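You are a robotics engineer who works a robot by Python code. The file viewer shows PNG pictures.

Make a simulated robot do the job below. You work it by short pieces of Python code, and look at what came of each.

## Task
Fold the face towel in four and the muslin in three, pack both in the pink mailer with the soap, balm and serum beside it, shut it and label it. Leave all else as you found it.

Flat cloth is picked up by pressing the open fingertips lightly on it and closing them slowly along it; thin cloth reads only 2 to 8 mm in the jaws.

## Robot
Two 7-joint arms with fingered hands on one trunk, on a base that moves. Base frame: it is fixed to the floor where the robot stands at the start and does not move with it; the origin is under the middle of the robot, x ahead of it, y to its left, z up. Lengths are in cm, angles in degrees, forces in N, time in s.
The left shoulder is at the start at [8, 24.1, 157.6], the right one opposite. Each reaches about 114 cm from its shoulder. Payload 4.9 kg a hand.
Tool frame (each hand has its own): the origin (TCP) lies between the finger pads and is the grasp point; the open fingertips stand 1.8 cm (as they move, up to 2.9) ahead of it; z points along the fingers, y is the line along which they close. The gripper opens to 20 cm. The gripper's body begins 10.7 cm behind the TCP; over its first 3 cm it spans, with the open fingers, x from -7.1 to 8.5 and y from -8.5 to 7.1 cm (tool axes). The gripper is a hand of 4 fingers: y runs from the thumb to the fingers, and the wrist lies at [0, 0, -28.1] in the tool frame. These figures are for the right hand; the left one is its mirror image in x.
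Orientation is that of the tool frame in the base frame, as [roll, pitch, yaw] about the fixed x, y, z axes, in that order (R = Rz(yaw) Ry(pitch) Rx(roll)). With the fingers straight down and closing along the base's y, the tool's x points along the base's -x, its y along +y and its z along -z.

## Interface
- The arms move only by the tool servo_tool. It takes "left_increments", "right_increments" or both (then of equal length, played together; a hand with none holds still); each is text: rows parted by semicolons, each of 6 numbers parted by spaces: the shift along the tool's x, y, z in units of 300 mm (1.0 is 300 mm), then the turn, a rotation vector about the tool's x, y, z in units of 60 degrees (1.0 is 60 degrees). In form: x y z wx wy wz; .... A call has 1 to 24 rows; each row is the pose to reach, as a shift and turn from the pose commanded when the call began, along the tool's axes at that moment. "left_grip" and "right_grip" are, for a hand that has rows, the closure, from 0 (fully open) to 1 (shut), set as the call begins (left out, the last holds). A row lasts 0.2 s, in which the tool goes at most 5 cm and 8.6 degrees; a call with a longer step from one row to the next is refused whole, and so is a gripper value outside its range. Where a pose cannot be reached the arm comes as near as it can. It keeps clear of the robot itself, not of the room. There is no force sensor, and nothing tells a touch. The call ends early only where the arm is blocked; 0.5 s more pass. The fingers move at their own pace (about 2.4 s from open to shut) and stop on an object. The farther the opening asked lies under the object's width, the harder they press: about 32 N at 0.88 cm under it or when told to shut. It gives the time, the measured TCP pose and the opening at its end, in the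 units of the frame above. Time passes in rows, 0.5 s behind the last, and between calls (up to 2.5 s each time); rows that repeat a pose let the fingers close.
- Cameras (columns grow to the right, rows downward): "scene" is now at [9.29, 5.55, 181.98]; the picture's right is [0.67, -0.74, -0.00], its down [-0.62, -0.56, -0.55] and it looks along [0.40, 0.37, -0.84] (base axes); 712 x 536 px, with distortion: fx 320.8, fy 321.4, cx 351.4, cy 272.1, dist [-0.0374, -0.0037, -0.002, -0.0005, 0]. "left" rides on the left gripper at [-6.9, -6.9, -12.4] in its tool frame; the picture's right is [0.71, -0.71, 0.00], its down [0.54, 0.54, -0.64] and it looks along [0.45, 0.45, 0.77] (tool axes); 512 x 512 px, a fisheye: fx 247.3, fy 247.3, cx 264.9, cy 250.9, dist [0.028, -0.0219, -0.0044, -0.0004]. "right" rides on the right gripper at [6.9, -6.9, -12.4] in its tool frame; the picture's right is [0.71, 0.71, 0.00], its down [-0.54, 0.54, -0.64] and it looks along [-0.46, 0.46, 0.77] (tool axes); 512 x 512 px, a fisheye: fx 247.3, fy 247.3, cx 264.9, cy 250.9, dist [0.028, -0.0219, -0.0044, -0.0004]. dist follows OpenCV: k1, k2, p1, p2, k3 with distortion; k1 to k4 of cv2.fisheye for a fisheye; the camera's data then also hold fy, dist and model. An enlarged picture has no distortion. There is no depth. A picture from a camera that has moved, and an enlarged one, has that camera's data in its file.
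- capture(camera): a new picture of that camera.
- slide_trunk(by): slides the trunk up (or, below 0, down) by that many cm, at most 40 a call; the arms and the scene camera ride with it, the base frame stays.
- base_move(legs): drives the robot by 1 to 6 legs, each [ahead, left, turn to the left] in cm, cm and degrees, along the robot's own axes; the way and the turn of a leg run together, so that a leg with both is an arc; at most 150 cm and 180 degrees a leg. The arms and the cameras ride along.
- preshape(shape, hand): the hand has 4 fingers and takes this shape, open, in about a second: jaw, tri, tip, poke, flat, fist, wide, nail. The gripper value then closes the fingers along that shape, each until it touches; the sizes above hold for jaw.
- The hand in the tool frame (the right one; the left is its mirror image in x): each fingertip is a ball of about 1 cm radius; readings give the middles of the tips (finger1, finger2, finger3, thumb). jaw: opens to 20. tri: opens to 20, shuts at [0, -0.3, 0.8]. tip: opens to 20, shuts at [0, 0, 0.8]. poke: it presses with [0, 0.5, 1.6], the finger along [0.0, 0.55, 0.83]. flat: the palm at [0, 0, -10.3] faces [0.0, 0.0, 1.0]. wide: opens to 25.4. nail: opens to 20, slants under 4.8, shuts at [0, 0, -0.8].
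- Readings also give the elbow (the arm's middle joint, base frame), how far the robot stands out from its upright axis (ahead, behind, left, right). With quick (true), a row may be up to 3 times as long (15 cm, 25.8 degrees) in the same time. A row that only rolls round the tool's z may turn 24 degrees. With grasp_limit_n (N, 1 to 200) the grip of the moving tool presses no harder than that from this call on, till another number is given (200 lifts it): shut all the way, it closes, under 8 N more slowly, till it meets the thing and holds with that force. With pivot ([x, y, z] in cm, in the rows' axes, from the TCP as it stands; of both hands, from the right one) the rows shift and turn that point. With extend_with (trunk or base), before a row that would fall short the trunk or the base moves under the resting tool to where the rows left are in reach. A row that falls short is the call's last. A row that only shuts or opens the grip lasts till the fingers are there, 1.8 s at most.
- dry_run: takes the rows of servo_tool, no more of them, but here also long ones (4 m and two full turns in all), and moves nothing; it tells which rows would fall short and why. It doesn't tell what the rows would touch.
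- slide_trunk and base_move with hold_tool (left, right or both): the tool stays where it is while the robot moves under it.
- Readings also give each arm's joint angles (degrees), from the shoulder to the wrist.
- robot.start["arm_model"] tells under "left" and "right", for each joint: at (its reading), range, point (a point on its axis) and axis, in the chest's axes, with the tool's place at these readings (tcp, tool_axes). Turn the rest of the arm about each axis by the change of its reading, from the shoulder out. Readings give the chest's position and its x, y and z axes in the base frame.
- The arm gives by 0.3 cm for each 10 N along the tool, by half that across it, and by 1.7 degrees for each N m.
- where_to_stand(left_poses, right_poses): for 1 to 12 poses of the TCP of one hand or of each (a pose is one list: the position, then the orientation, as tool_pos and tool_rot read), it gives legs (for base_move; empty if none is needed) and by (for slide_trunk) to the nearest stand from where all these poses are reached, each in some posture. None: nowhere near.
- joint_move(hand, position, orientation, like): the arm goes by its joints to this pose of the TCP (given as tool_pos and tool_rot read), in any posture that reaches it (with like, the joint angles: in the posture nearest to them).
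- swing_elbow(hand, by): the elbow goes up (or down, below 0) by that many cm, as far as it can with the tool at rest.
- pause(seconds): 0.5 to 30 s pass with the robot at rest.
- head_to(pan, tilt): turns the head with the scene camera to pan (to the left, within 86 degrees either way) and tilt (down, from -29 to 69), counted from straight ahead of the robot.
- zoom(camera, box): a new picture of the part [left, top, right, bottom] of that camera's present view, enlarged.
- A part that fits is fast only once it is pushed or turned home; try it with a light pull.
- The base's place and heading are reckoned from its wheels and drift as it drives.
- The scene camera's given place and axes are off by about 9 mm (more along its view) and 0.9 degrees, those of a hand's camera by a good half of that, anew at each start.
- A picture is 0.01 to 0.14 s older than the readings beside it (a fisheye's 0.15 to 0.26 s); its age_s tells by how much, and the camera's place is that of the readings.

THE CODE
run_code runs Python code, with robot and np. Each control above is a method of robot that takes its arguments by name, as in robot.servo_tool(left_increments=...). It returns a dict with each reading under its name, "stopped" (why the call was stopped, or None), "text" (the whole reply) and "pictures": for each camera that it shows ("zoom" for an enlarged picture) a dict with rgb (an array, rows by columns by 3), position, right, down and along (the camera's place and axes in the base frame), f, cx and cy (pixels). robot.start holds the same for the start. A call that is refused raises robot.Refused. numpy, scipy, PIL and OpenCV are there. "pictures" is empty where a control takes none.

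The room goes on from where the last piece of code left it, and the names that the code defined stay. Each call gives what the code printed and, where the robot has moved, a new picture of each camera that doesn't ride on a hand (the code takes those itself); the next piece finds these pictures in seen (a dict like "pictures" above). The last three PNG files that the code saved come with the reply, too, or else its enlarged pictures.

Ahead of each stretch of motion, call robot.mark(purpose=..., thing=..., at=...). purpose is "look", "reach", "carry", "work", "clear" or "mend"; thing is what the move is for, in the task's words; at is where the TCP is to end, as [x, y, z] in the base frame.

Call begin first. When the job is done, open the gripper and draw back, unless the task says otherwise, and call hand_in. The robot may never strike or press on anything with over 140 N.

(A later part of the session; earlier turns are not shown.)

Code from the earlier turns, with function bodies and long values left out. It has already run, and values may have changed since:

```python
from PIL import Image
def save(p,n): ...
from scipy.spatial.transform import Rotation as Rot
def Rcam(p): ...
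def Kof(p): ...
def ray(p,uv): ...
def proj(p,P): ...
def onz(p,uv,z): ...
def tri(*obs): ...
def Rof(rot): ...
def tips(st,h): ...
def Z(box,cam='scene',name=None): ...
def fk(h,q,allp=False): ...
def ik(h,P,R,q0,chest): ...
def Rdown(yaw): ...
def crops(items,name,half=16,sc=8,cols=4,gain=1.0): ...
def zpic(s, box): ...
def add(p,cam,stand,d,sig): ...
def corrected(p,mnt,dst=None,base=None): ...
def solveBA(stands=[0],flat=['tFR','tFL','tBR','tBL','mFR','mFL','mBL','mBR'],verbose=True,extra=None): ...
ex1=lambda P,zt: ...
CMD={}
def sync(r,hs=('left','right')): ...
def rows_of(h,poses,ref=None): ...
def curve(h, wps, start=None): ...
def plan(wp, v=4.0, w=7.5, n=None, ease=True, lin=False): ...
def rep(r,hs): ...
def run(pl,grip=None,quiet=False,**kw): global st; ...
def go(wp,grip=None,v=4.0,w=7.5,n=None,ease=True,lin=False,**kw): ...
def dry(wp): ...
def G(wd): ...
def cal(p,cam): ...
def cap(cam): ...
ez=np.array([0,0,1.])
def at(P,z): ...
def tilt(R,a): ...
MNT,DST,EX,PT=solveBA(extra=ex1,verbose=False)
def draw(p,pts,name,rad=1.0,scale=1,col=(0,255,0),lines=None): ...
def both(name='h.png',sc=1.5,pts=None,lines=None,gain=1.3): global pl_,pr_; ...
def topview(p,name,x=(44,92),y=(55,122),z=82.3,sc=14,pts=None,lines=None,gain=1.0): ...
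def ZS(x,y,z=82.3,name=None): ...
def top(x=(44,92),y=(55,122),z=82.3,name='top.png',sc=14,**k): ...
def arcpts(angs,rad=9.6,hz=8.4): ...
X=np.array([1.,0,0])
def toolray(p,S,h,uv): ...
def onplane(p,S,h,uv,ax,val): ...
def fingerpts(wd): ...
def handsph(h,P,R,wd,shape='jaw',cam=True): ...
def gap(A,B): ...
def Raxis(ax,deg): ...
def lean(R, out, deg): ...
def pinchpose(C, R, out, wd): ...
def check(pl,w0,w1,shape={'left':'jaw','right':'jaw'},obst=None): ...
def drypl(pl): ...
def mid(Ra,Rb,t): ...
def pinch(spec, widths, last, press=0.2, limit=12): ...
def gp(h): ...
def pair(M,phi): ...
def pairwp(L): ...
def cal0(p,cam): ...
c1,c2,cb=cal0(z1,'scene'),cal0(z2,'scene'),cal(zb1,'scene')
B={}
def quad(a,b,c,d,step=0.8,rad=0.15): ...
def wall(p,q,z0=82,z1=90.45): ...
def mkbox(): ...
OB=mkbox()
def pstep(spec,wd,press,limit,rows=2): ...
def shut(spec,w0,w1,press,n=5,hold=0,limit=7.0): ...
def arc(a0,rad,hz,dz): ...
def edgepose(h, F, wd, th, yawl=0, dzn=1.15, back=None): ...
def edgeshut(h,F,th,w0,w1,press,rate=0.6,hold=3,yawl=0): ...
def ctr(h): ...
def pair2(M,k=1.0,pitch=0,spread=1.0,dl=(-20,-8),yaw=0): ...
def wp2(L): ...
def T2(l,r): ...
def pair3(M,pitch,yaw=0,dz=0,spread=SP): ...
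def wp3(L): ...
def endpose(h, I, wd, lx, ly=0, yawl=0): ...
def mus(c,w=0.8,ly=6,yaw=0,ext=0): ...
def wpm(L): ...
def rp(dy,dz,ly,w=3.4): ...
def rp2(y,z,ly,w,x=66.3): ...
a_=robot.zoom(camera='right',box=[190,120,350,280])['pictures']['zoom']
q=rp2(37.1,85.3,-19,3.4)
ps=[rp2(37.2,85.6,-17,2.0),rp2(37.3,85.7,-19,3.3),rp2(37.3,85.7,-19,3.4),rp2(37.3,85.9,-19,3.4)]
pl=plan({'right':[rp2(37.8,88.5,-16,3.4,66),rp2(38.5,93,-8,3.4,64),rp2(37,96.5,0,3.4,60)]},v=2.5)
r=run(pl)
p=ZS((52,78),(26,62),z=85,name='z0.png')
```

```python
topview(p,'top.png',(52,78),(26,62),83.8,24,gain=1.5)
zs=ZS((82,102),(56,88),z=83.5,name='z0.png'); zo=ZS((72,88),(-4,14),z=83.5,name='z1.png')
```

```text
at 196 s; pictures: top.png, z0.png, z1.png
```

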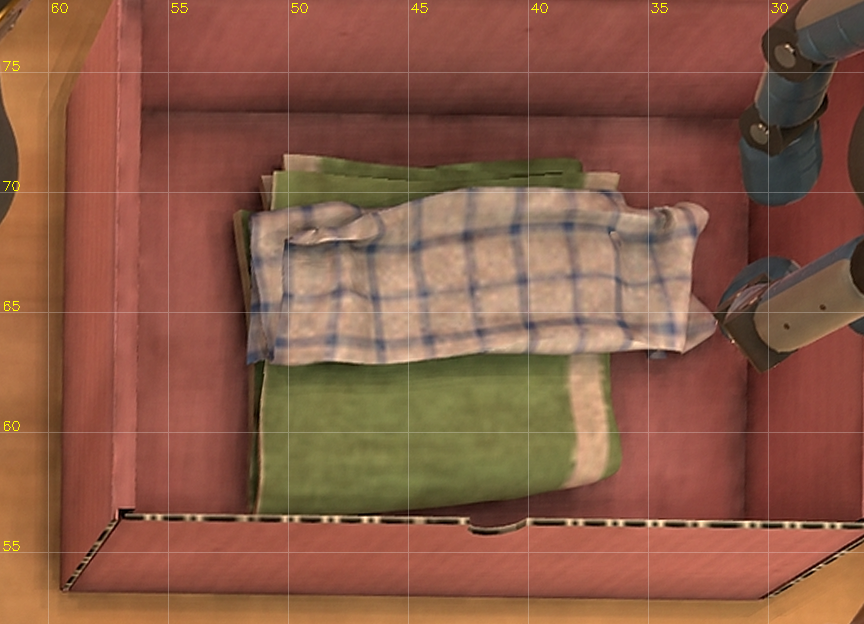

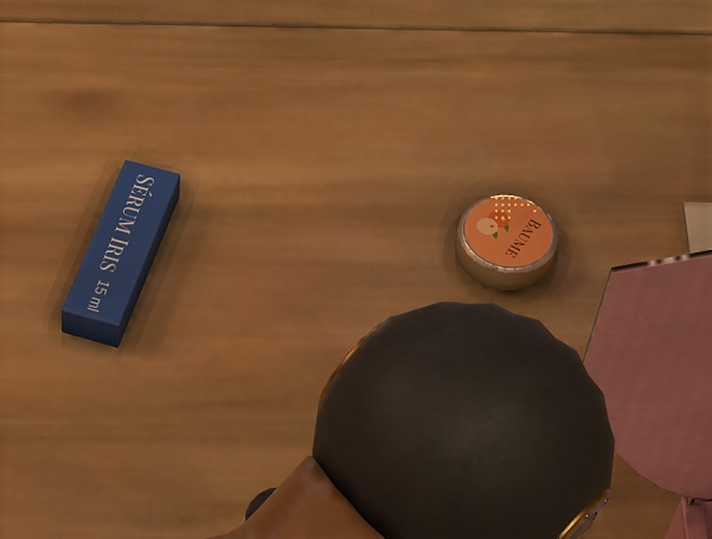

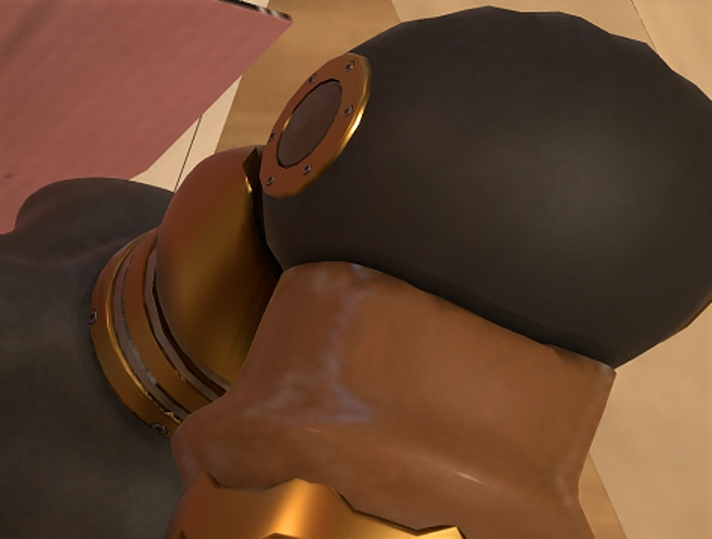

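```python
def height(p,base,uv):
    o,d=ray(p,uv); t=((base[:2]-o[:2])@d[:2])/(d[:2]@d[:2]); return (o+t*d)[2]
b1=onz(zs,(62,333),82); b2=onz(zs,(117,347),82); h1=height(zs,b1,(62,311)); h2=height(zs,b2,(120,325)); print(b1,b2,h1,h2)
hs=(h1+h2)/2; SER=np.array([onz(zs,uv,hs) for uv in [(62,311),(120,325),(180,174),(125,160)]]); print(SER,SER.mean(0))
print('balm',[onz(zs,uv,84.2) for uv in [(508,232),(458,236),(558,238),(508,194),(508,273)]], 'bottom front',onz(zs,(506,292),82))
print('soap',[onz(cb,uv,84.6) for uv in [(541,244),(579,258),(563,301),(524,286)]],[onz(cb,uv,82) for uv in [(518,293),(555,309)]])
print('soap0',[onz(c2,uv,84.6) for uv in [(495,396),(545,386),(508,419)]],[onz(c2,uv,82) for uv in [(492,403),(507,428)]])
print('card',onz(c2,(468,381),82),onz(c2,(538,303),82),onz(cb,(487,290),82),onz(cb,(123,157),82),PT['cL'],PT['cR'])
crops([(cb,(548,275)),(c2,(522,406))],'z0.png',half=42,sc=6,cols=2,gain=1.4)
```

```text
[88.63 86.31 82.  ] [87.83 83.56 82.  ] 83.89966595285014 83.91301947618686
[[88.63 86.29 83.91]
 [87.84 83.43 83.91]
 [97.3  80.45 83.91]
 [98.16 83.27 83.91]] [92.98 83.36 83.91]
balm [array([93.63, 64.05, 84.2 ]), array([93.34, 66.57, 84.2 ]), array([93.29, 61.59, 84.2 ]), array([96.04, 63.87, 84.2 ]), array([91.09, 64.25, 84.2 ])] bottom front [91.52 63.99 82.  ]
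soap [array([82.83,  5.43, 84.6 ]), array([80.88,  1.54, 84.6 ]), array([74.84,  5.68, 84.6 ]), array([76.8 ,  9.57, 84.6 ])] [array([77.33,  8.63, 82.  ]), array([75.18,  4.93, 82.  ])]
soap0 [array([76.81,  8.72, 84.6 ]), array([82.81,  4.63, 84.6 ]), array([74.98,  5.66, 84.6 ])] [array([77.38,  8.55, 82.  ]), array([75.46,  5.09, 82.  ])]
card [78.09 12.81 82.  ] [96.71 12.47 82.  ] [77.68 12.26 82.  ] [97.4  54.34 82.  ] [ 92.88  54.59 108.65] [ 92.4   12.51 108.66]
at 196 s; pictures: z0.png
```

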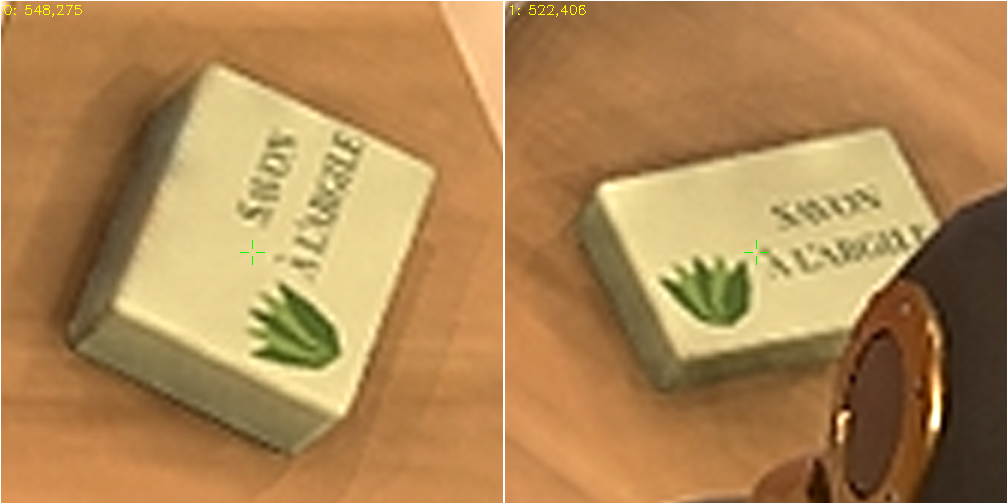

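```python
S1=tri((cb,(541.7,243.5)),(c2,(544,385)));S2=tri((cb,(525,284)),(c2,(496,394.5)));S3=tri((cb,(563.5,302)),(c2,(509,423))); print(S1,S2,S3)
SO=(S1[0]+S3[0])/2; d=S1[0]-S2[0]; soapyaw=np.degrees(np.arctan2(d[1],d[0])); print(SO,soapyaw,np.linalg.norm(d),np.linalg.norm(S3[0]-S2[0]))
CARD=np.vstack([quad((78,12.45,82),(78.4,54.5,82),PT['cL'],PT['cR']),quad((78,12.45,82.2),(78.4,54.5,82.2),(97.3,54.4,82.2),(96.8,12.4,82.2),step=1.5)])
for ch in ([15,68,157.6],[15,68,150],[15,68,146]):
  print(ch)
  for h,P,R,q0 in [('left',[92.5,83.5,84],lean(Rdown(-135-17.5),-X,8),[0,30,0,50,0,-80,-20]),('left',[93.4,64.1,84],lean(Rdown(-135),np.array([-.8,.6,0]),6),[-20,30,0,50,0,-80,0]),('right',[79,4,84],Rdown(-34),[30,30,0,50,0,-80,-60]),
               ('left',[62,50,97],lean(Rdown(-135),-X,8),[-30,10,0,90,0,-90,0]),('right',[62,36,97],lean(Rdown(-45),-X,8),[10,10,0,90,0,-90,-50])]:
    q,e=ik(h,P,R,np.array(q0,float),ch); print('  ',h,P,q.round(),round(e,2))
```

```text
(array([83.31,  4.81, 83.99]), [0.01, 0.01]) (array([77.55,  8.77, 83.88]), [0.04, 0.04]) (array([74.96,  5.26, 84.07]), [0.04, 0.04])
[79.13  5.04 84.03] -34.54076886235237 6.988990821019567 4.371542983517871
[15, 68, 157.6]
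   left [92.5, 83.5, 84] [ -3.  30.  -9.  52.   3. -75. -52.] 0.0
   left [93.4, 64.1, 84] [-21.  51.  -1.  13.   3. -59. -25.] 0.02
   right [79, 4, 84] [ 37.  35.  -4.  45.   2. -80. -90.] 0.0
   left [62, 50, 97] [ -42.   14.   -9.   96.   -4. -104.    5.] 0.0
   right [62, 36, 97] [  10.  -10.    2.  122.    2. -105.  -56.] 0.0
[15, 68, 150]
   left [92.5, 83.5, 84] [ -1.  29. -10.  66.   3. -86. -52.] 0.0
   left [93.4, 64.1, 84] [-19.  41.  -4.  45.   4. -80. -23.] 0.0
   right [79, 4, 84] [ 38.  33.  -4.  60.   2. -92. -90.] 0.0
   left [62, 50, 97] [ -42.   17.   -9.  102.   -4. -114.    4.] 0.0
   right [62, 36, 97] [ -51.  -11.   57.  130.   11. -115.  -44.] 0.02
[15, 68, 146]
   left [92.5, 83.5, 84] [ -1.  29. -10.  71.   4. -92. -52.] 0.0
   left [93.4, 64.1, 84] [-19.  40.  -4.  52.   4. -86. -23.] 0.0
   right [79, 4, 84] [ 38.  32.  -5.  65.   2. -98. -90.] 0.0
   left [62, 50, 97] [ -84.   24.   43.  105.  -23. -115.  -14.] 0.0
   right [62, 36, 97] [ -80.  -27.   77.  133.   28. -115.  -24.] 0.0
at 196 s; pictures: none, as the robot has not moved
```

```python
robot.mark(purpose='reach',thing='serum',at=[92.5,83.5,84])
r=robot.base_move(legs=[[6.5,-16,0]],hold_tool='both'); st=r; print(r['text'])
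for h in ('left','right'): print(h,np.array(r[h+'_tool_pos'])-CMD[h][0])
```

```text
clock: 200.3
left_tool_pos: [61.04, 73.88, 96.89]
left_tool_rot: [170.8, -6.4, 47.8]
left_width: 3.4
left_shape: jaw
left_fingertips: [[-2.71, 0.04, 0.82], [-0.05, 2.77, 0.86], [2.7, 0.08, 0.82], [0.04, -2.68, 0.76]]
left_joint angles: [-10.8, -9.3, -16.1, 121.2, -6.2, -101.4, -18.4]
left_elbow: [19.92, 91.88, 112.69]
right_tool_pos: [61.69, 35.14, 97.47]
right_tool_rot: [172.1, 7.6, 131.8]
right_width: 3.3
right_shape: jaw
right_fingertips: [[2.69, 0.07, 0.78], [0.0, 2.68, 0.88], [-2.7, 0.04, 0.76], [-0.03, -2.66, 0.77]]
right_joint angles: [79.2, -22.2, -49.5, 125.1, -11.1, -100.3, -78.4]
right_elbow: [23.26, 58.75, 115.08]
trunk travel left (down, up): [-59.4, 24.6]
robot x, y, heading: [14.86, 68.25, 0.3]
stands out: [52.3, 30.0, 33.2, 40.5]
chest position: [15.36, 68.25, 157.54]
chest axes: [[1.0, 0.0037, -0.002], [-0.0037, 1.0, 0.0001], [0.002, -0.0001, 1.0]]
head pan, tilt: [0.1, 58.0]
left [ 0.08  0.25 -0.09]
right [ 0.07  0.14 -0.18]
at 200 s; pictures: scene
```

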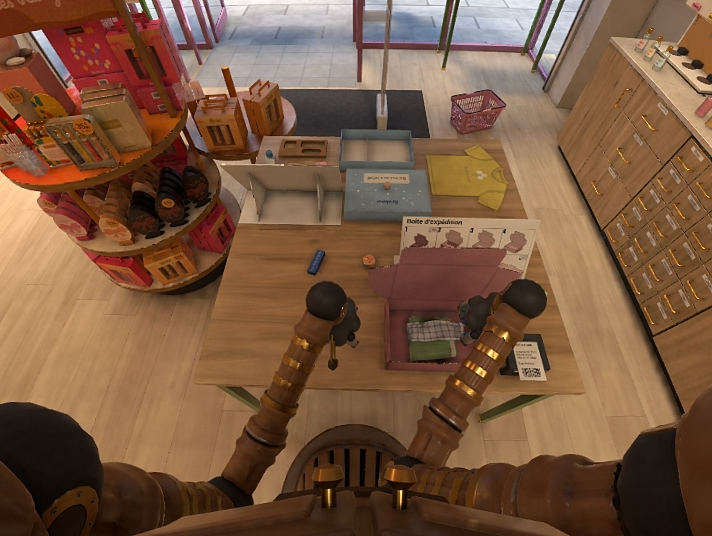

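```python
sync(st)
s2=cal(seen['scene'],'scene')
za2=ZS((82,102),(56,90),z=83.5); zb2=ZS((46,80),(8,66),z=90)
items=[(za2,SER[0]),(za2,SER[1]),(za2,SER[2]),(za2,SER[3]),(zb2,B['FL']),(zb2,PT['lFL']),(zb2,PT['lFR']),(zb2,PT['lBR']),(zb2,B['hingeL']),(za2,np.array([93.63,64.05,84.2]))]
zc2=ZS((72,95),(10,68),z=108); items+=[(zc2,B['wL']),(zc2,PT['cR'])]
crops([(q,proj(q,P)[0]) for q,P in items],'z0.png',half=32,sc=4,gain=1.4)
```

```text
at 200 s; pictures: z0.png
```

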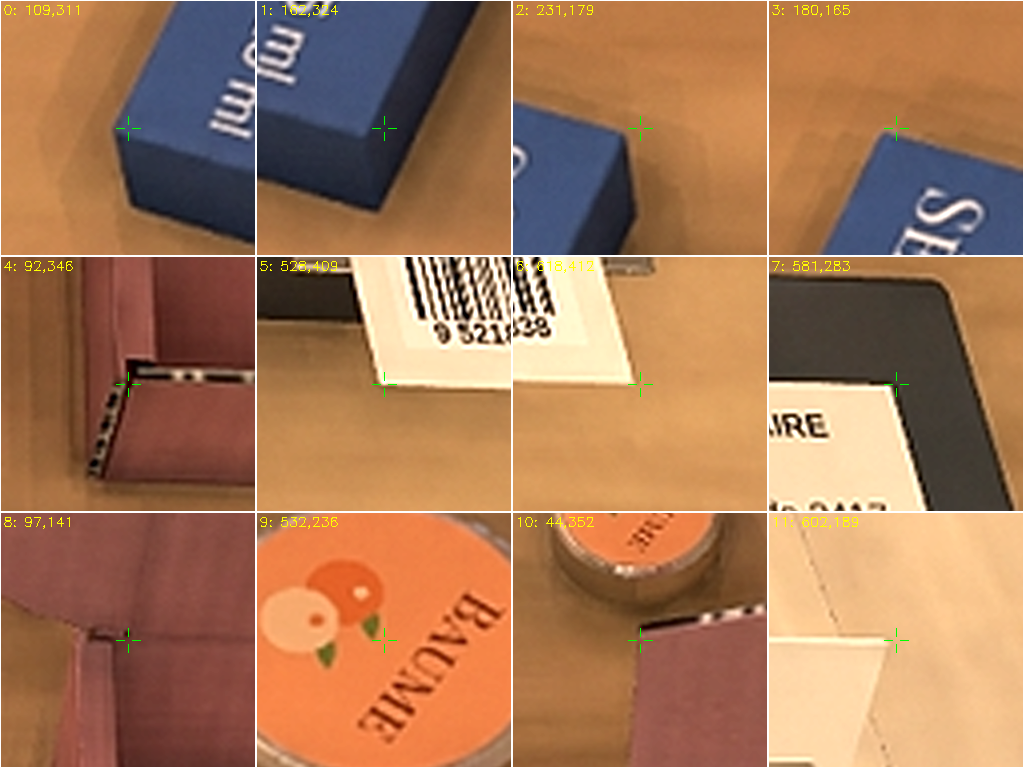

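```python
OB=mkbox()+[0.25,0.1,0,0]; CARD=CARD+[0,0.15,0,0]
DISP=quad((52,10.5,89.4),(52,24.5,89.4),(63.5,24.5,89.4),(63.5,10.5,89.4),step=1.2)
ALL=np.vstack([OB,CARD,DISP])
SC=np.array([92.95,83.55,83.95]); RS=Rdown(-62.5)
sd=np.array([np.cos(np.radians(55.5)),np.sin(np.radians(55.5)),0]); OC=np.array([79.13,5.2,83.92]); RO=Rdown(-34.5); OP=OC-0.9*sd
wp={'left':[(np.array([70,80,95]),mid(CMD['left'][1],RS,.35)),(np.array([85,83.3,92]),mid(CMD['left'][1],RS,.8)),(SC+[-.8,0,5],RS),(SC+[0,0,3.2],RS)],
    'right':[(np.array([62,17,98]),mid(CMD['right'][1],RO,.4)),(np.array([71,3,94]),mid(CMD['right'][1],RO,.85)),(OP+[-.8,-.6,5],RO),(OP+[0,0,3.2],RO)]}
pl=plan(wp,v=3.6); check(pl,dict(left=3.4,right=3.4),dict(left=8,right=8.8),obst=ALL); drypl(pl)
print(gap(handsph('right',OP,RO,8.8),CARD),gap(handsph('right',OP+[0,0,2],RO,8.8),CARD))
```

```text
rows 16 hand gap min 26.7 at 0 lowest 85.2 obst 0.2 at 15
every row is in reach
0.31804551117444346 0.08906973349627526
at 200 s; pictures: scene
```

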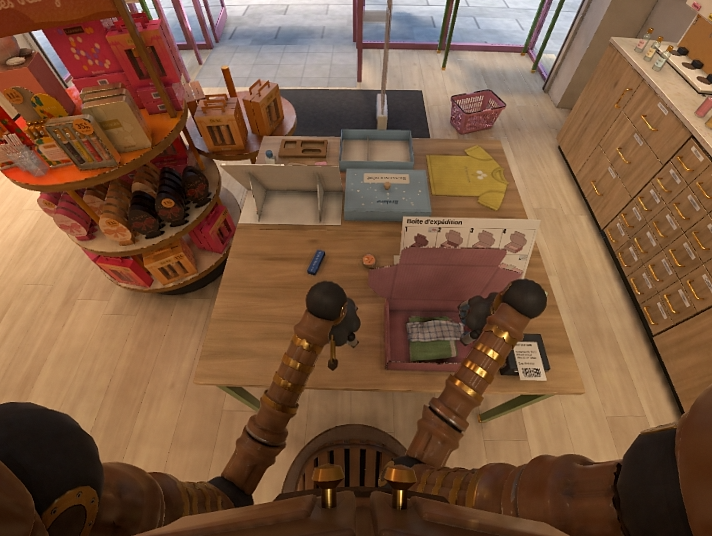

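```python
print(st.keys())
print(CMD)
print(B)
p=cap('scene')
from PIL import Image
Image.fromarray(p['rgb']).resize((1424,1072),Image.LANCZOS).save('s.png')
both('h.png')
```

```text
dict_keys(['stopped', 'text', 'clock', 'left_tool_pos', 'left_tool_rot', 'left_width', 'left_shape', 'left_fingertips', 'left_joint angles', 'left_elbow', 'right_tool_pos', 'right_tool_rot', 'right_width', 'right_shape', 'right_fingertips', 'right_joint angles', 'right_elbow', 'trunk travel left (down, up)', 'robot x, y, heading', 'stands out', 'chest position', 'chest axes', 'head pan, tilt', 'pictures'])
{'left': (array([61.04, 73.88, 96.89]), array([[ 0.67,  0.72,  0.19],
       [ 0.74, -0.68, -0.03],
       [ 0.11,  0.16, -0.98]])), 'right': (array([61.69, 35.14, 97.47]), array([[-0.66,  0.73,  0.19],
       [ 0.74,  0.67, -0.01],
       [-0.13,  0.14, -0.98]]))}
{'lidTL': array([ 74.12,  57.58, 110.36]), 'lidTR': array([ 73.76,  30.4 , 110.51]), 'flapTL': array([ 73.99,  55.7 , 118.04]), 'flapTR': array([ 73.73,  32.58, 118.32]), 'hingeL': array([74.05, 57.76, 90.58]), 'hingeR': array([73.8, 30.2, 90.5]), 'floorBL': array([72.38, 56.61, 84.9 ]), 'wL': array([ 74.08,  65.1 , 107.17]), 'wR': array([ 73.66,  22.7 , 106.99]), 'FL': array([53.69, 58.98, 90.41]), 'FR': array([53.43, 29.24, 90.54])}
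at 200 s; pictures: s.png, h.png
```

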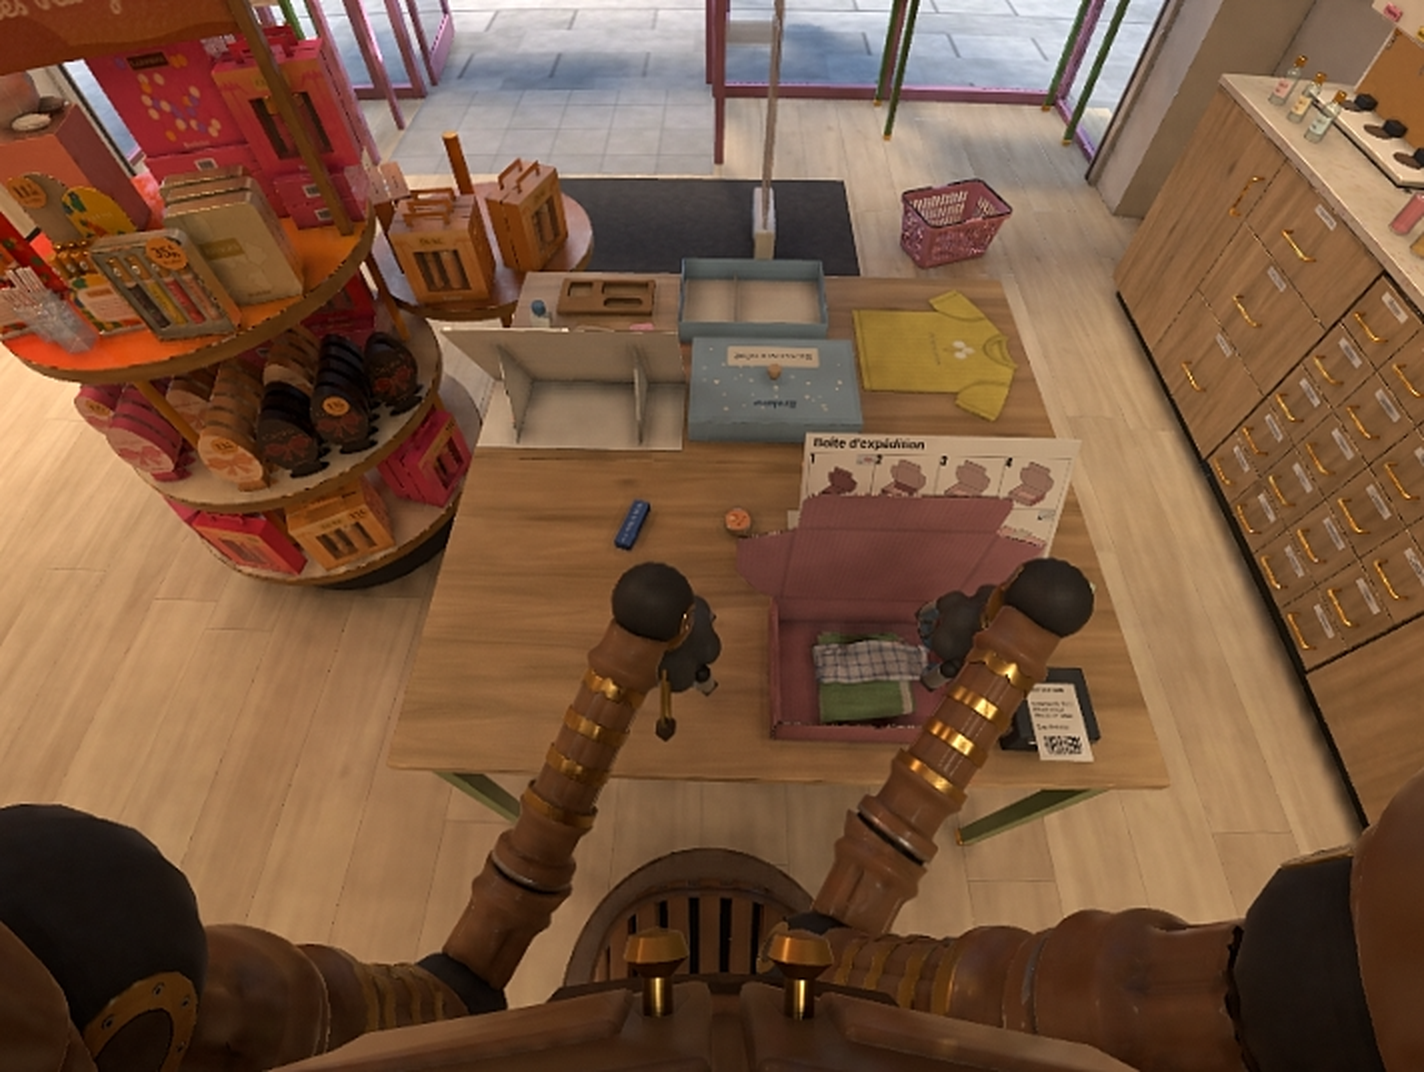

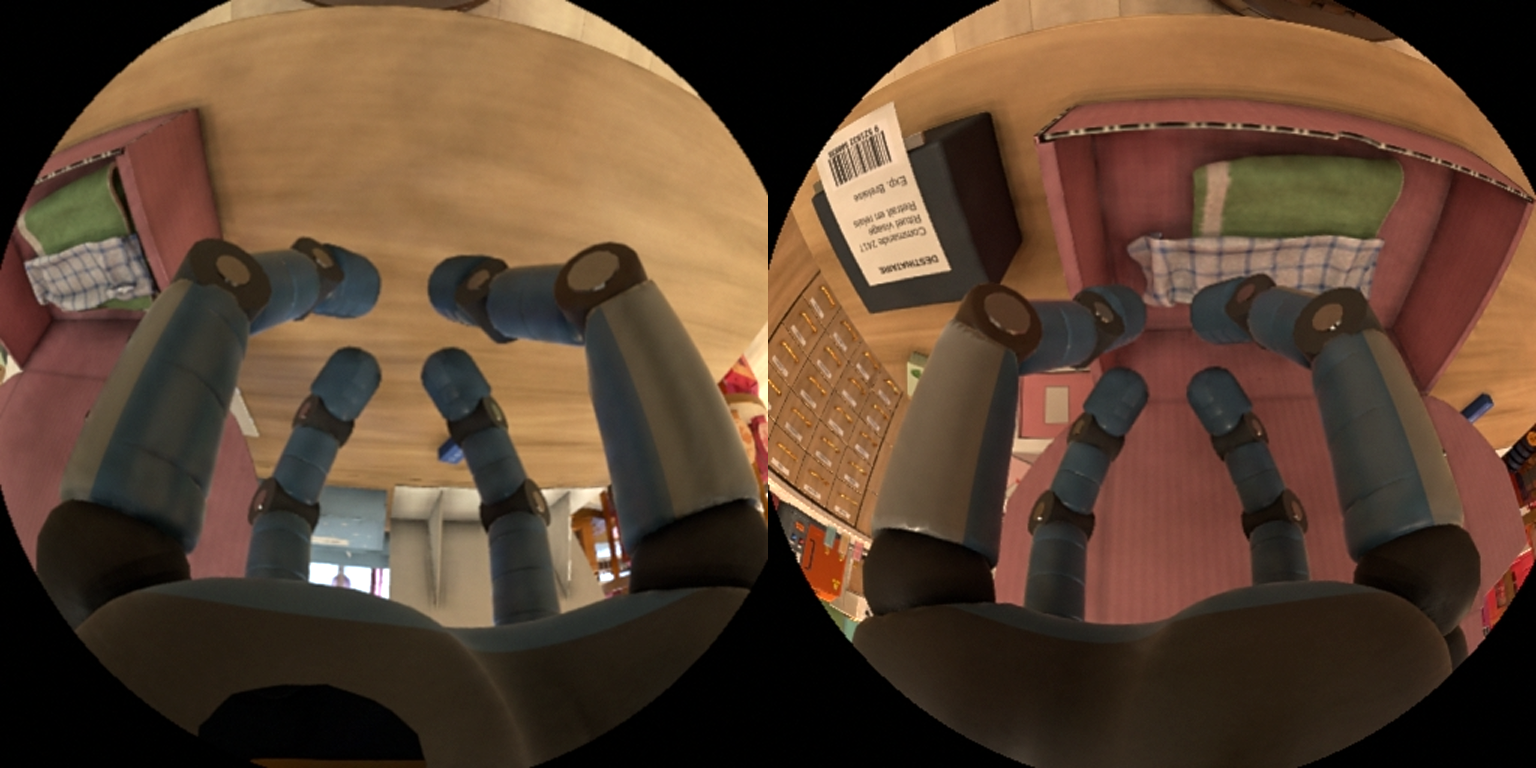

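```python
print(SC,OC,OP,sd)
for h in pl:
    print(h)
    for P,R in pl[h]: print(np.round(P,1),np.round(Rot.from_matrix(R).as_euler('xyz',degrees=True),1))
print(CARD[:,:3].min(0),CARD[:,:3].max(0),OB[:,:3].min(0),OB[:,:3].max(0),DISP[:,:3].min(0),DISP[:,:3].max(0))
print(st['text'])
```

```text
[92.95 83.55 83.95] [79.13  5.2  83.92] [78.62  4.46 83.92] [0.57 0.82 0.  ]
left
[61.2 74.1 96.8] [170.9  -6.3  48.7]
[61.9 74.9 96.7] [171.   -5.9  51.3]
[63.2 76.1 96.4] [171.3  -5.2  55.5]
[64.8 77.4 96.1] [171.7  -4.5  60.1]
[66.7 78.5 95.7] [172.2  -3.9  64.7]
[68.7 79.5 95.3] [172.7  -3.3  69.3]
[70.9 80.3 94.8] [173.3  -2.6  74.6]
[73.6 81.2 94.3] [174.2  -1.9  80.9]
[76.7 82.  93.8] [175.1  -1.3  87.2]
[80.  82.7 93.2] [176.   -0.8  93.5]
[83.2 83.2 92.5] [177.   -0.5  99.8]
[86.3 83.4 91.6] [178.   -0.2 105.9]
[89.5 83.5 90.6] [179.   -0.1 111.5]
[91.9 83.5 89.2] [179.9  -0.  116.6]
[92.7 83.6 87.8] [180.    0.  117.5]
[93.  83.6 87.2] [180.    0.  117.5]
right
[61.7 34.4 97.5] [172.2   7.5 132. ]
[61.7 32.4 97.7] [172.6   7.2 132.6]
[61.7 29.  97.8] [173.2   6.7 133.6]
[61.8 25.5 97.9] [173.8   6.2 134.7]
[61.8 22.2 98. ] [174.5   5.7 135.7]
[61.9 18.9 98. ] [175.1   5.1 136.8]
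[62.1 15.7 98. ] [175.8   4.5 137.9]
[63.2 12.1 97.6] [176.5   3.8 139.2]
[65.   8.4 96.8] [177.2   3.1 140.4]
[67.2  5.3 95.9] [177.9   2.4 141.6]
[69.6  3.3 94.7] [178.6   1.7 142.8]
[72.1  3.  93.4] [179.1   1.  143.9]
[75.1  3.3 91.5] [179.5   0.5 144.7]
[77.5  3.8 89.3] [179.9   0.1 145.4]
[78.4  4.2 87.7] [180.    0.  145.5]
[78.6  4.5 87.1] [180.    0.  145.5]
[78.   12.55 82.  ] [ 97.3   54.74 108.66] [53.7 22.8 82. ] [ 74.37  65.2  118.32] [52.  10.5 89.4] [63.5 24.5 89.4]
clock: 200.3
left_tool_pos: [61.04, 73.88, 96.89]
left_tool_rot: [170.8, -6.4, 47.8]
left_width: 3.4
left_shape: jaw
left_fingertips: [[-2.71, 0.04, 0.82], [-0.05, 2.77, 0.86], [2.7, 0.08, 0.82], [0.04, -2.68, 0.76]]
left_joint angles: [-10.8, -9.3, -16.1, 121.2, -6.2, -101.4, -18.4]
left_elbow: [19.92, 91.88, 112.69]
right_tool_pos: [61.69, 35.14, 97.47]
right_tool_rot: [172.1, 7.6, 131.8]
right_width: 3.3
right_shape: jaw
right_fingertips: [[2.69, 0.07, 0.78], [0.0, 2.68, 0.88], [-2.7, 0.04, 0.76], [-0.03, -2.66, 0.77]]
right_joint angles: [79.2, -22.2, -49.5, 125.1, -11.1, -100.3, -78.4]
right_elbow: [23.26, 58.75, 115.08]
trunk travel left (down, up): [-59.4, 24.6]
robot x, y, heading: [14.86, 68.25, 0.3]
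stands out: [52.3, 30.0, 33.2, 40.5]
chest position: [15.36, 68.25, 157.54]
chest axes: [[1.0, 0.0037, -0.002], [-0.0037, 1.0, 0.0001], [0.002, -0.0001, 1.0]]
head pan, tilt: [0.1, 58.0]
at 200 s; pictures: none, as the robot has not moved
```

```python
OP=OC-1.4*sd
wp={'left':[(np.array([68.7,79.5,95.3]),pl['left'][5][1]),(np.array([80,82.7,93.2]),pl['left'][9][1]),(np.array([91.5,83.5,89.6]),RS),(SC+3.2*ez,RS)],
    'right':[(np.array([62,18,98.]),pl['right'][5][1]),(np.array([68.3,2.8,95.2]),pl['right'][10][1]),(np.array([76.6,2.6,89.6]),RO),(OP+3.2*ez,RO)]}
pl2=plan(wp)
check(pl2,{'left':3.4,'right':3.3},{'left':8,'right':8.6},obst=ALL)
for h in pl2:
    print(h,[round(gap(handsph(h,P,R,8.6),ALL),1) for P,R in pl2[h]])
print(gap(handsph('right',OP,RO,8.6),ALL))
drypl(pl2)
```

```text
rows 16 hand gap min 26.8 at 0 lowest 85.2 obst 0.7 at 15
left [np.float64(7.7), np.float64(7.3), np.float64(7.1), np.float64(7.5), np.float64(8.5), np.float64(9.6), np.float64(8.0), np.float64(7.1), np.float64(7.4), np.float64(8.2), np.float64(7.3), np.float64(8.7), np.float64(11.9), np.float64(14.7), np.float64(15.5), np.float64(15.7)]
right [np.float64(4.3), np.float64(4.5), np.float64(5.2), np.float64(4.9), np.float64(5.8), np.float64(5.7), np.float64(5.9), np.float64(5.4), np.float64(5.0), np.float64(5.4), np.float64(5.2), np.float64(5.7), np.float64(5.3), np.float64(3.1), np.float64(1.3), np.float64(0.7)]
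0.6503882165916802
every row is in reach
at 200 s; pictures: scene
```

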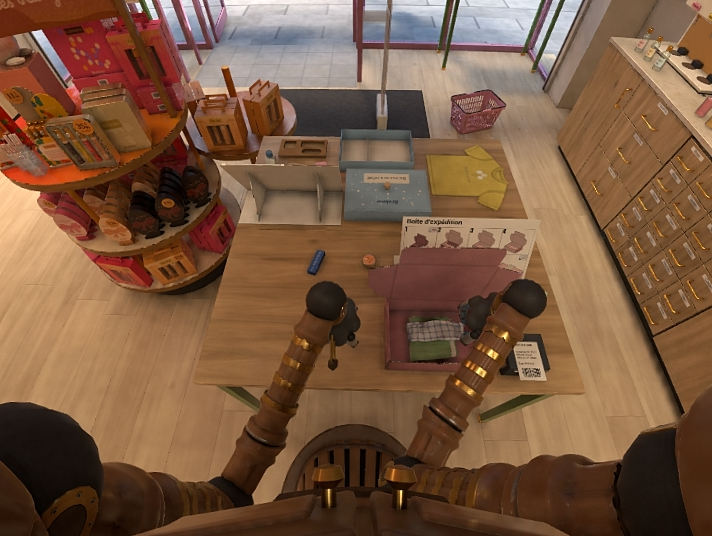

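```python
robot.mark(purpose='reach',thing='serum and soap',at=[float(x) for x in SC])
run(pl2,grip={'left':G(8),'right':G(8.6)})
def boxpts(C,ang,L,W,z):
    a=np.array([np.cos(np.radians(ang)),np.sin(np.radians(ang)),0]); b=np.cross(ez,a)
    return [np.r_[(C+i*a*L/2+j*b*W/2)[:2],z] for i,j in ((1,1),(1,-1),(-1,-1),(-1,1))]
both('h.png',pts=boxpts(SC,-17.5,10,3,83.9)+boxpts(OC,-34.5,7.2,4.4,84.0))
```

```text
left [92.85 83.33 87.07] [-179.8, -0.2, 117.3] err [-0.1  -0.22 -0.08] rot err [ 0.09  0.27 -0.2 ] w 8.01 q [-6.1, 35.5, -2.8, 49.0, 1.6, -84.5, 35.4]
right [78.33  3.99 87.12] [179.9, -0.2, 145.3] err [-0.01 -0.06  0.  ] rot err [ 0.2   0.11 -0.2 ] w 8.46 q [58.8, 36.6, -45.7, 56.2, 25.5, -84.1, -77.2]
at 205 s; pictures: scene, h.png
```

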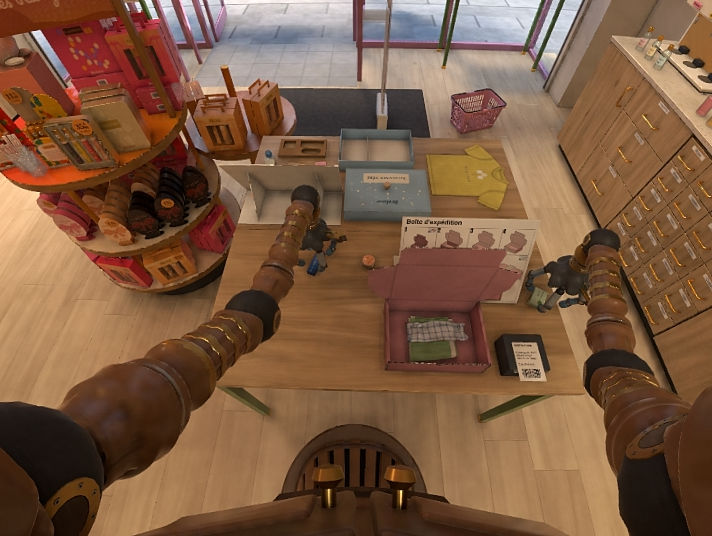

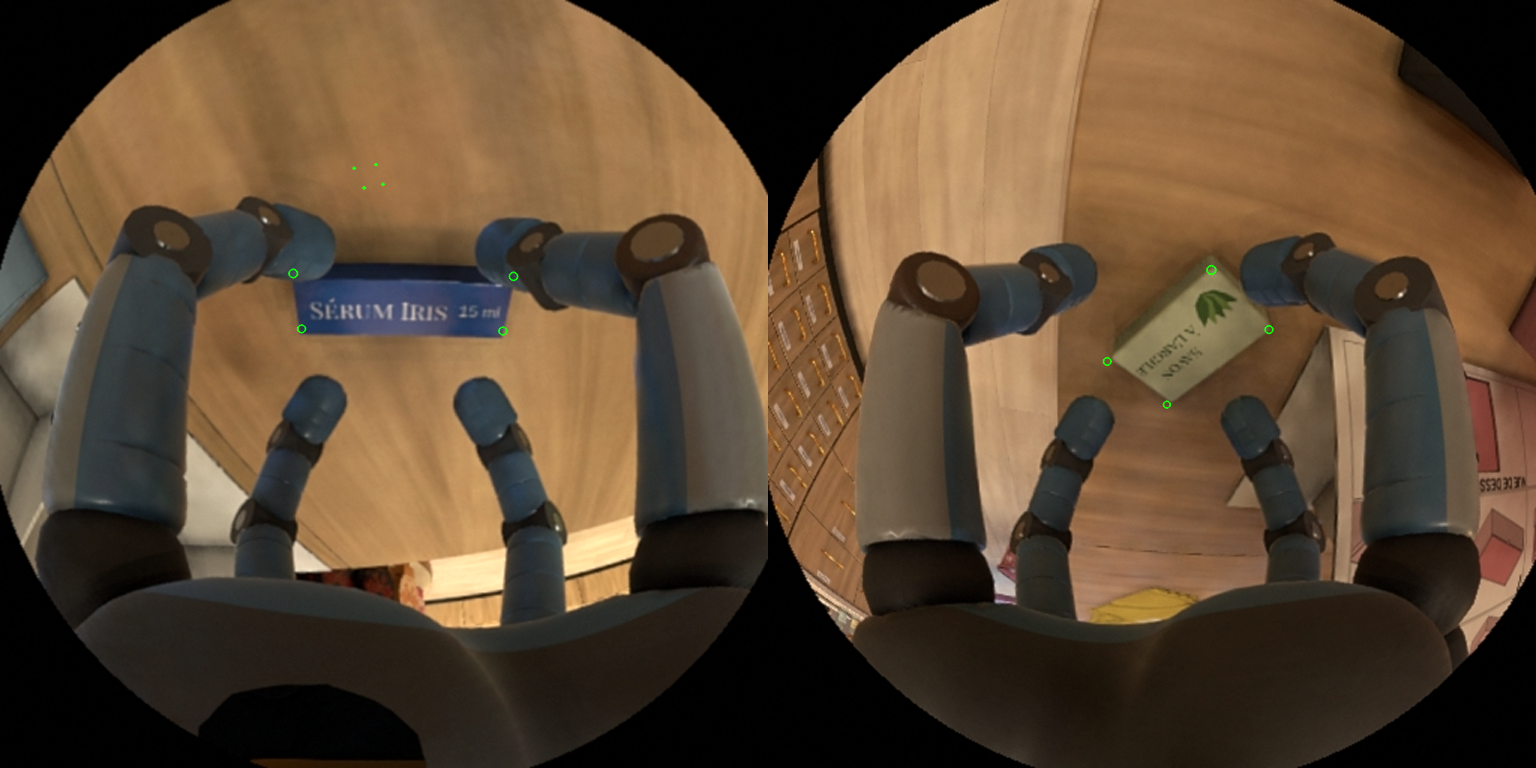

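```python
L=cal(pl_,'left'); Rr=cal(pr_,'right')
c=[onz(L,np.array(u)/1.5,83.9) for u in [(294,279),(511,284),(503,337),(301,335)]]
print(np.round(c,2),np.mean(c,0))
c2=[onz(Rr,(np.array(u)-[768,0])/1.5,84.0) for u in [(1212,267),(1268,326),(1168,401),(1112,358)]]
print(np.round(c2,2),np.mean(c2,0))
print(tips(st,'left'),tips(st,'right'))
z=Z([360,200,511,460],'right') if False else None
im=Image.fromarray(pr_['rgb'][200:480,340:512]).rotate(180).resize((172*5,280*5),Image.LANCZOS); im.save('c.png')
p=ZS((70,100),(0,60),95,'z.png')
```

```text
[[97.34 80.93 83.9 ]
 [87.87 84.03 83.9 ]
 [88.64 86.91 83.9 ]
 [98.34 83.85 83.9 ]] [93.05 83.93 83.9 ]
[[74.8   5.46 84.  ]
 [77.25  8.98 84.  ]
 [83.1   5.04 84.  ]
 [80.62  1.62 84.  ]] [78.94  5.27 84.  ]
[[95.16 78.9  86.26]
 [97.32 85.55 86.24]
 [90.53 87.77 86.34]
 [88.46 81.06 86.26]] [[73.98  7.01 86.29]
 [81.38  8.34 86.34]
 [82.67  0.96 86.34]
 [75.45 -0.35 86.29]]
at 205 s; pictures: c.png, z.png
```

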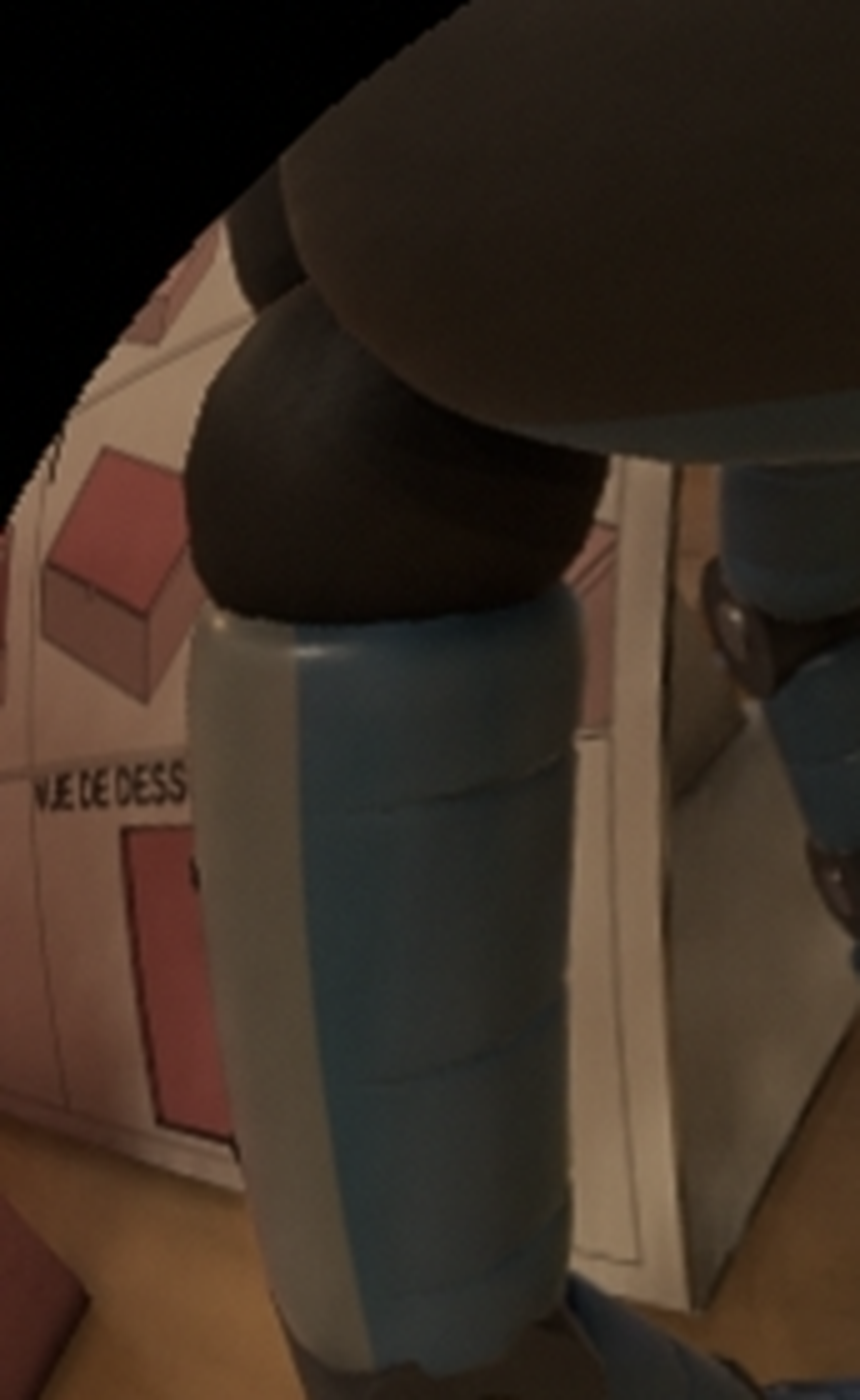

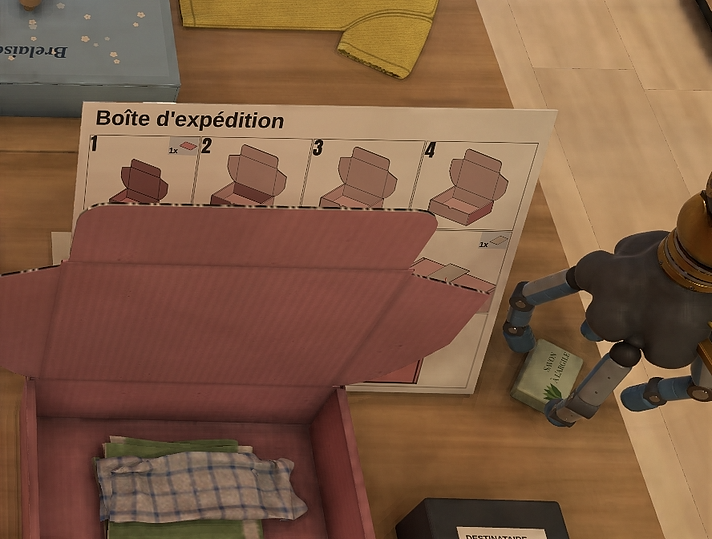

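```python
SC=np.array([93.1,84.05,84.0]); aO=np.array([np.cos(np.radians(-34.5)),np.sin(np.radians(-34.5)),0])
OP=np.array([78.95,5.27,84.0])-1.3*sd
go({'left':[(SC,RS)],'right':[(OP,RO)]},n=4)
robot.mark(purpose='reach',thing='serum and soap',at=[float(x) for x in SC])
r=robot.servo_tool(left_increments='0 0 0 0 0 0',right_increments='0 0 0 0 0 0',left_grip=1,right_grip=1,grasp_limit_n=10); st=r
rep(r,('left','right')); print(r['left_fingertips'],r['right_fingertips'])
both('h.png')
```

```text
left [93.01 83.91 84.1 ] [-179.9, -0.2, 117.3] err [-0.09 -0.14  0.1 ] rot err [ 0.13  0.18 -0.2 ] w 8.01 q [-6.0, 37.7, -2.7, 40.8, 1.7, -78.4, 34.9]
right [78.16  4.31 83.99] [179.9, -0.3, 145.3] err [-0.05  0.11 -0.01] rot err [ 0.25  0.19 -0.2 ] w 8.46 q [56.9, 36.9, -45.2, 50.6, 25.8, -79.5, -78.1]
left [93.01 83.81 84.02] [-179.8, -0.2, 117.3] err [-0.09 -0.24  0.02] rot err [ 0.09  0.27 -0.2 ] w 4.5 q [-6.0, 37.6, -2.7, 40.8, 1.6, -78.4, 34.9]
right [78.24  4.26 83.94] [179.9, -0.2, 145.3] err [ 0.03  0.06 -0.06] rot err [ 0.2   0.11 -0.2 ] w 4.35 q [56.8, 36.9, -45.2, 50.4, 25.8, -79.3, -78.1]
[[-2.74, -0.2, 0.8], [0.23, 3.13, 0.68], [3.08, 0.28, 0.72], [-0.02, -2.98, 0.74]] [[4.35, -0.03, 0.79], [-0.01, 4.33, 0.84], [-4.43, 0.0, 0.81], [-0.02, -1.82, 0.79]]
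at 209 s; pictures: scene, h.png
```

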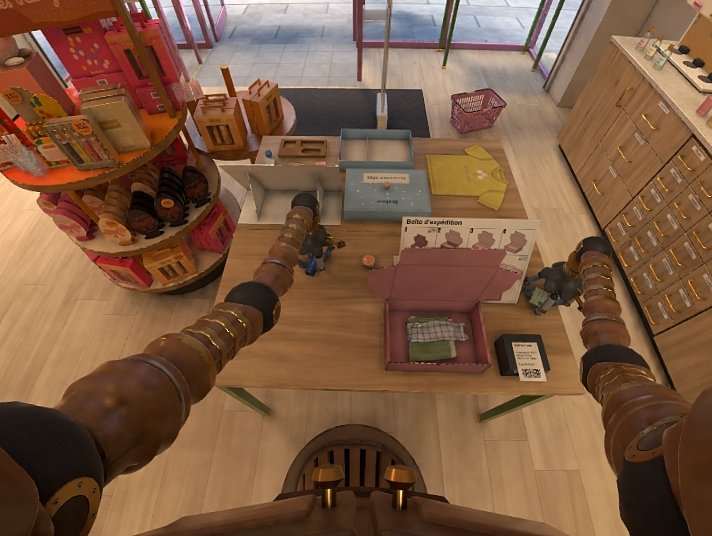

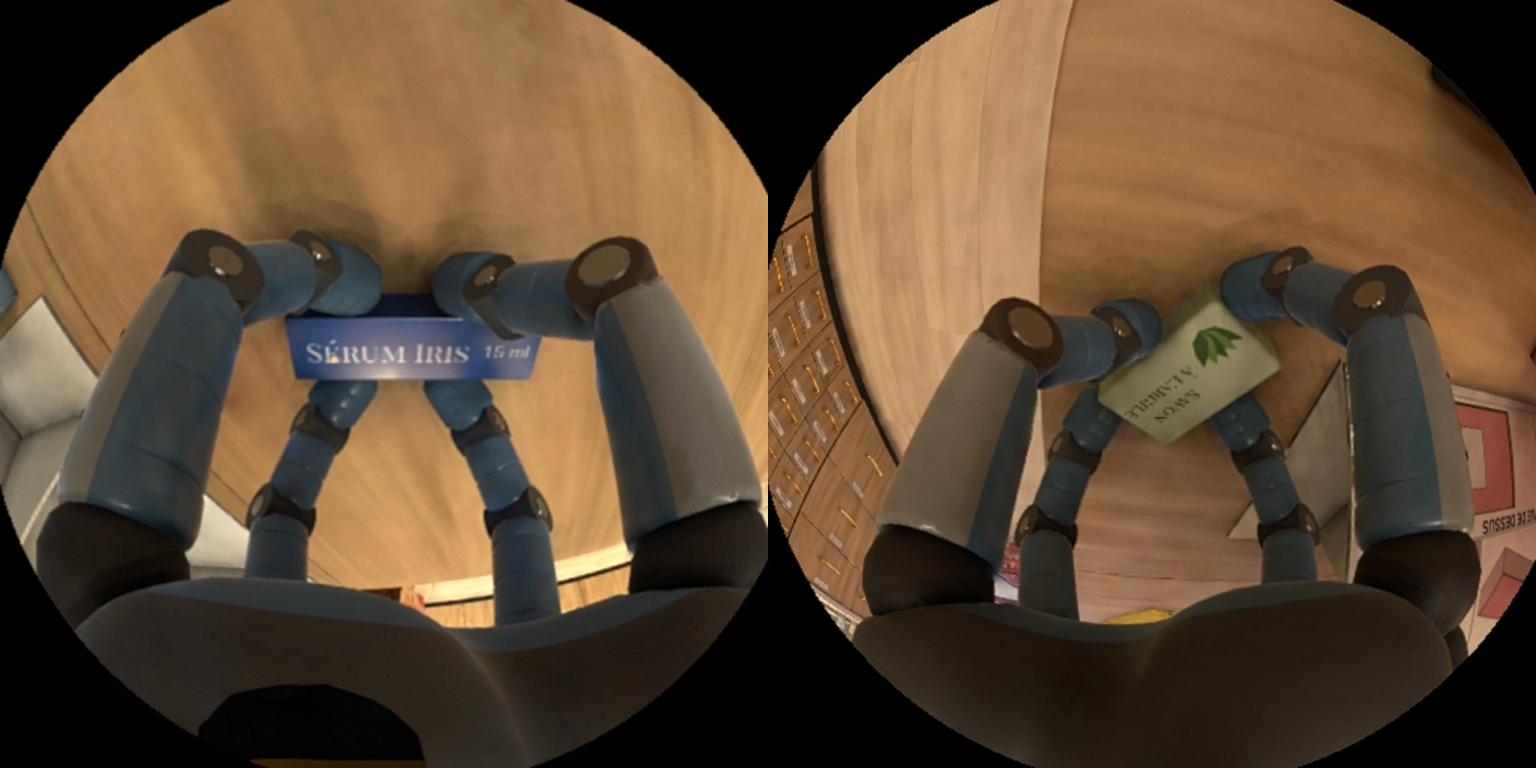

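```python
RSp=lean(Rdown(-135),X,4); SP=np.array([60.7,46.3,86.25])
ROp=Rdown(-45)
wp={'left':[(SC+[-0.8,-0.2,3.5],RS),(np.array([79,80.5,93.]),mid(RS,RSp,0.35)),(np.array([64.5,69,95.8]),mid(RS,RSp,0.75)),(np.array([61.3,53.5,95.3]),RSp),(SP+[0.4,0.3,5.5],RSp),(SP+1.2*ez,RSp)],
    'right':[(OP+[-0.6,-0.5,3.0],RO),(np.array([72,3,93.]),mid(RO,ROp,.3)),(np.array([65,8,96.]),mid(RO,ROp,.6)),(np.array([62.8,15,96.5]),ROp),(np.array([62.6,19.5,96.5]),ROp),(np.array([62.5,22,96.5]),ROp)]}
pl=plan(wp)
check(pl,{'left':4.5,'right':6.8},{'left':4.5,'right':6.8},obst=ALL)
for h in pl: print(h,[float(round(gap(handsph(h,P,R,{'left':4.5,'right':6.8}[h]),ALL),1)) for P,R in pl[h]])
for P,R in pl['left']: print(np.round(P,1))
for w in (4.5,6,6.5): print(w,gap(handsph('left',SP,RSp,w),ALL))
drypl(pl)
p=top((50,78),(26,62),84,'top.png',sc=26)
```

```text
rows 20 hand gap min 12.0 at 19 lowest 82.6 obst 0.8 at 0
left [16.0, 15.7, 14.3, 11.0, 7.6, 6.1, 6.4, 4.3, 5.1, 3.4, 1.8, 3.0, 3.3, 3.2, 3.0, 4.7, 3.8, 2.8, 1.9, 1.6]
right [0.8, 1.3, 2.2, 3.9, 5.8, 6.4, 5.7, 4.9, 4.3, 4.3, 4.5, 4.7, 4.9, 5.0, 5.0, 4.4, 4.5, 4.5, 4.6, 4.6]
[93.  84.  84.6]
[92.7 83.9 86.5]
[91.6 83.7 88.4]
[88.5 83.  90.2]
[84.4 82.1 91.6]
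[80.3 81.  92.7]
[76.9 79.6 93.5]
[73.3 77.6 94.3]
[69.8 75.2 95.1]
[66.8 72.4 95.6]
[64.7 69.5 95.8]
[63.5 66.3 95.8]
[62.5 62.4 95.7]
[61.8 58.3 95.6]
[61.3 54.4 95.4]
[61.2 50.3 94.5]
[61.1 46.9 92.4]
[61.  46.4 90.1]
[60.8 46.3 88.1]
[60.7 46.3 87.4]
4.5 1.1383521925506563
6 0.8730721039135082
6.5 0.7919387566493593
every row is in reach
at 209 s; pictures: scene, top.png
```

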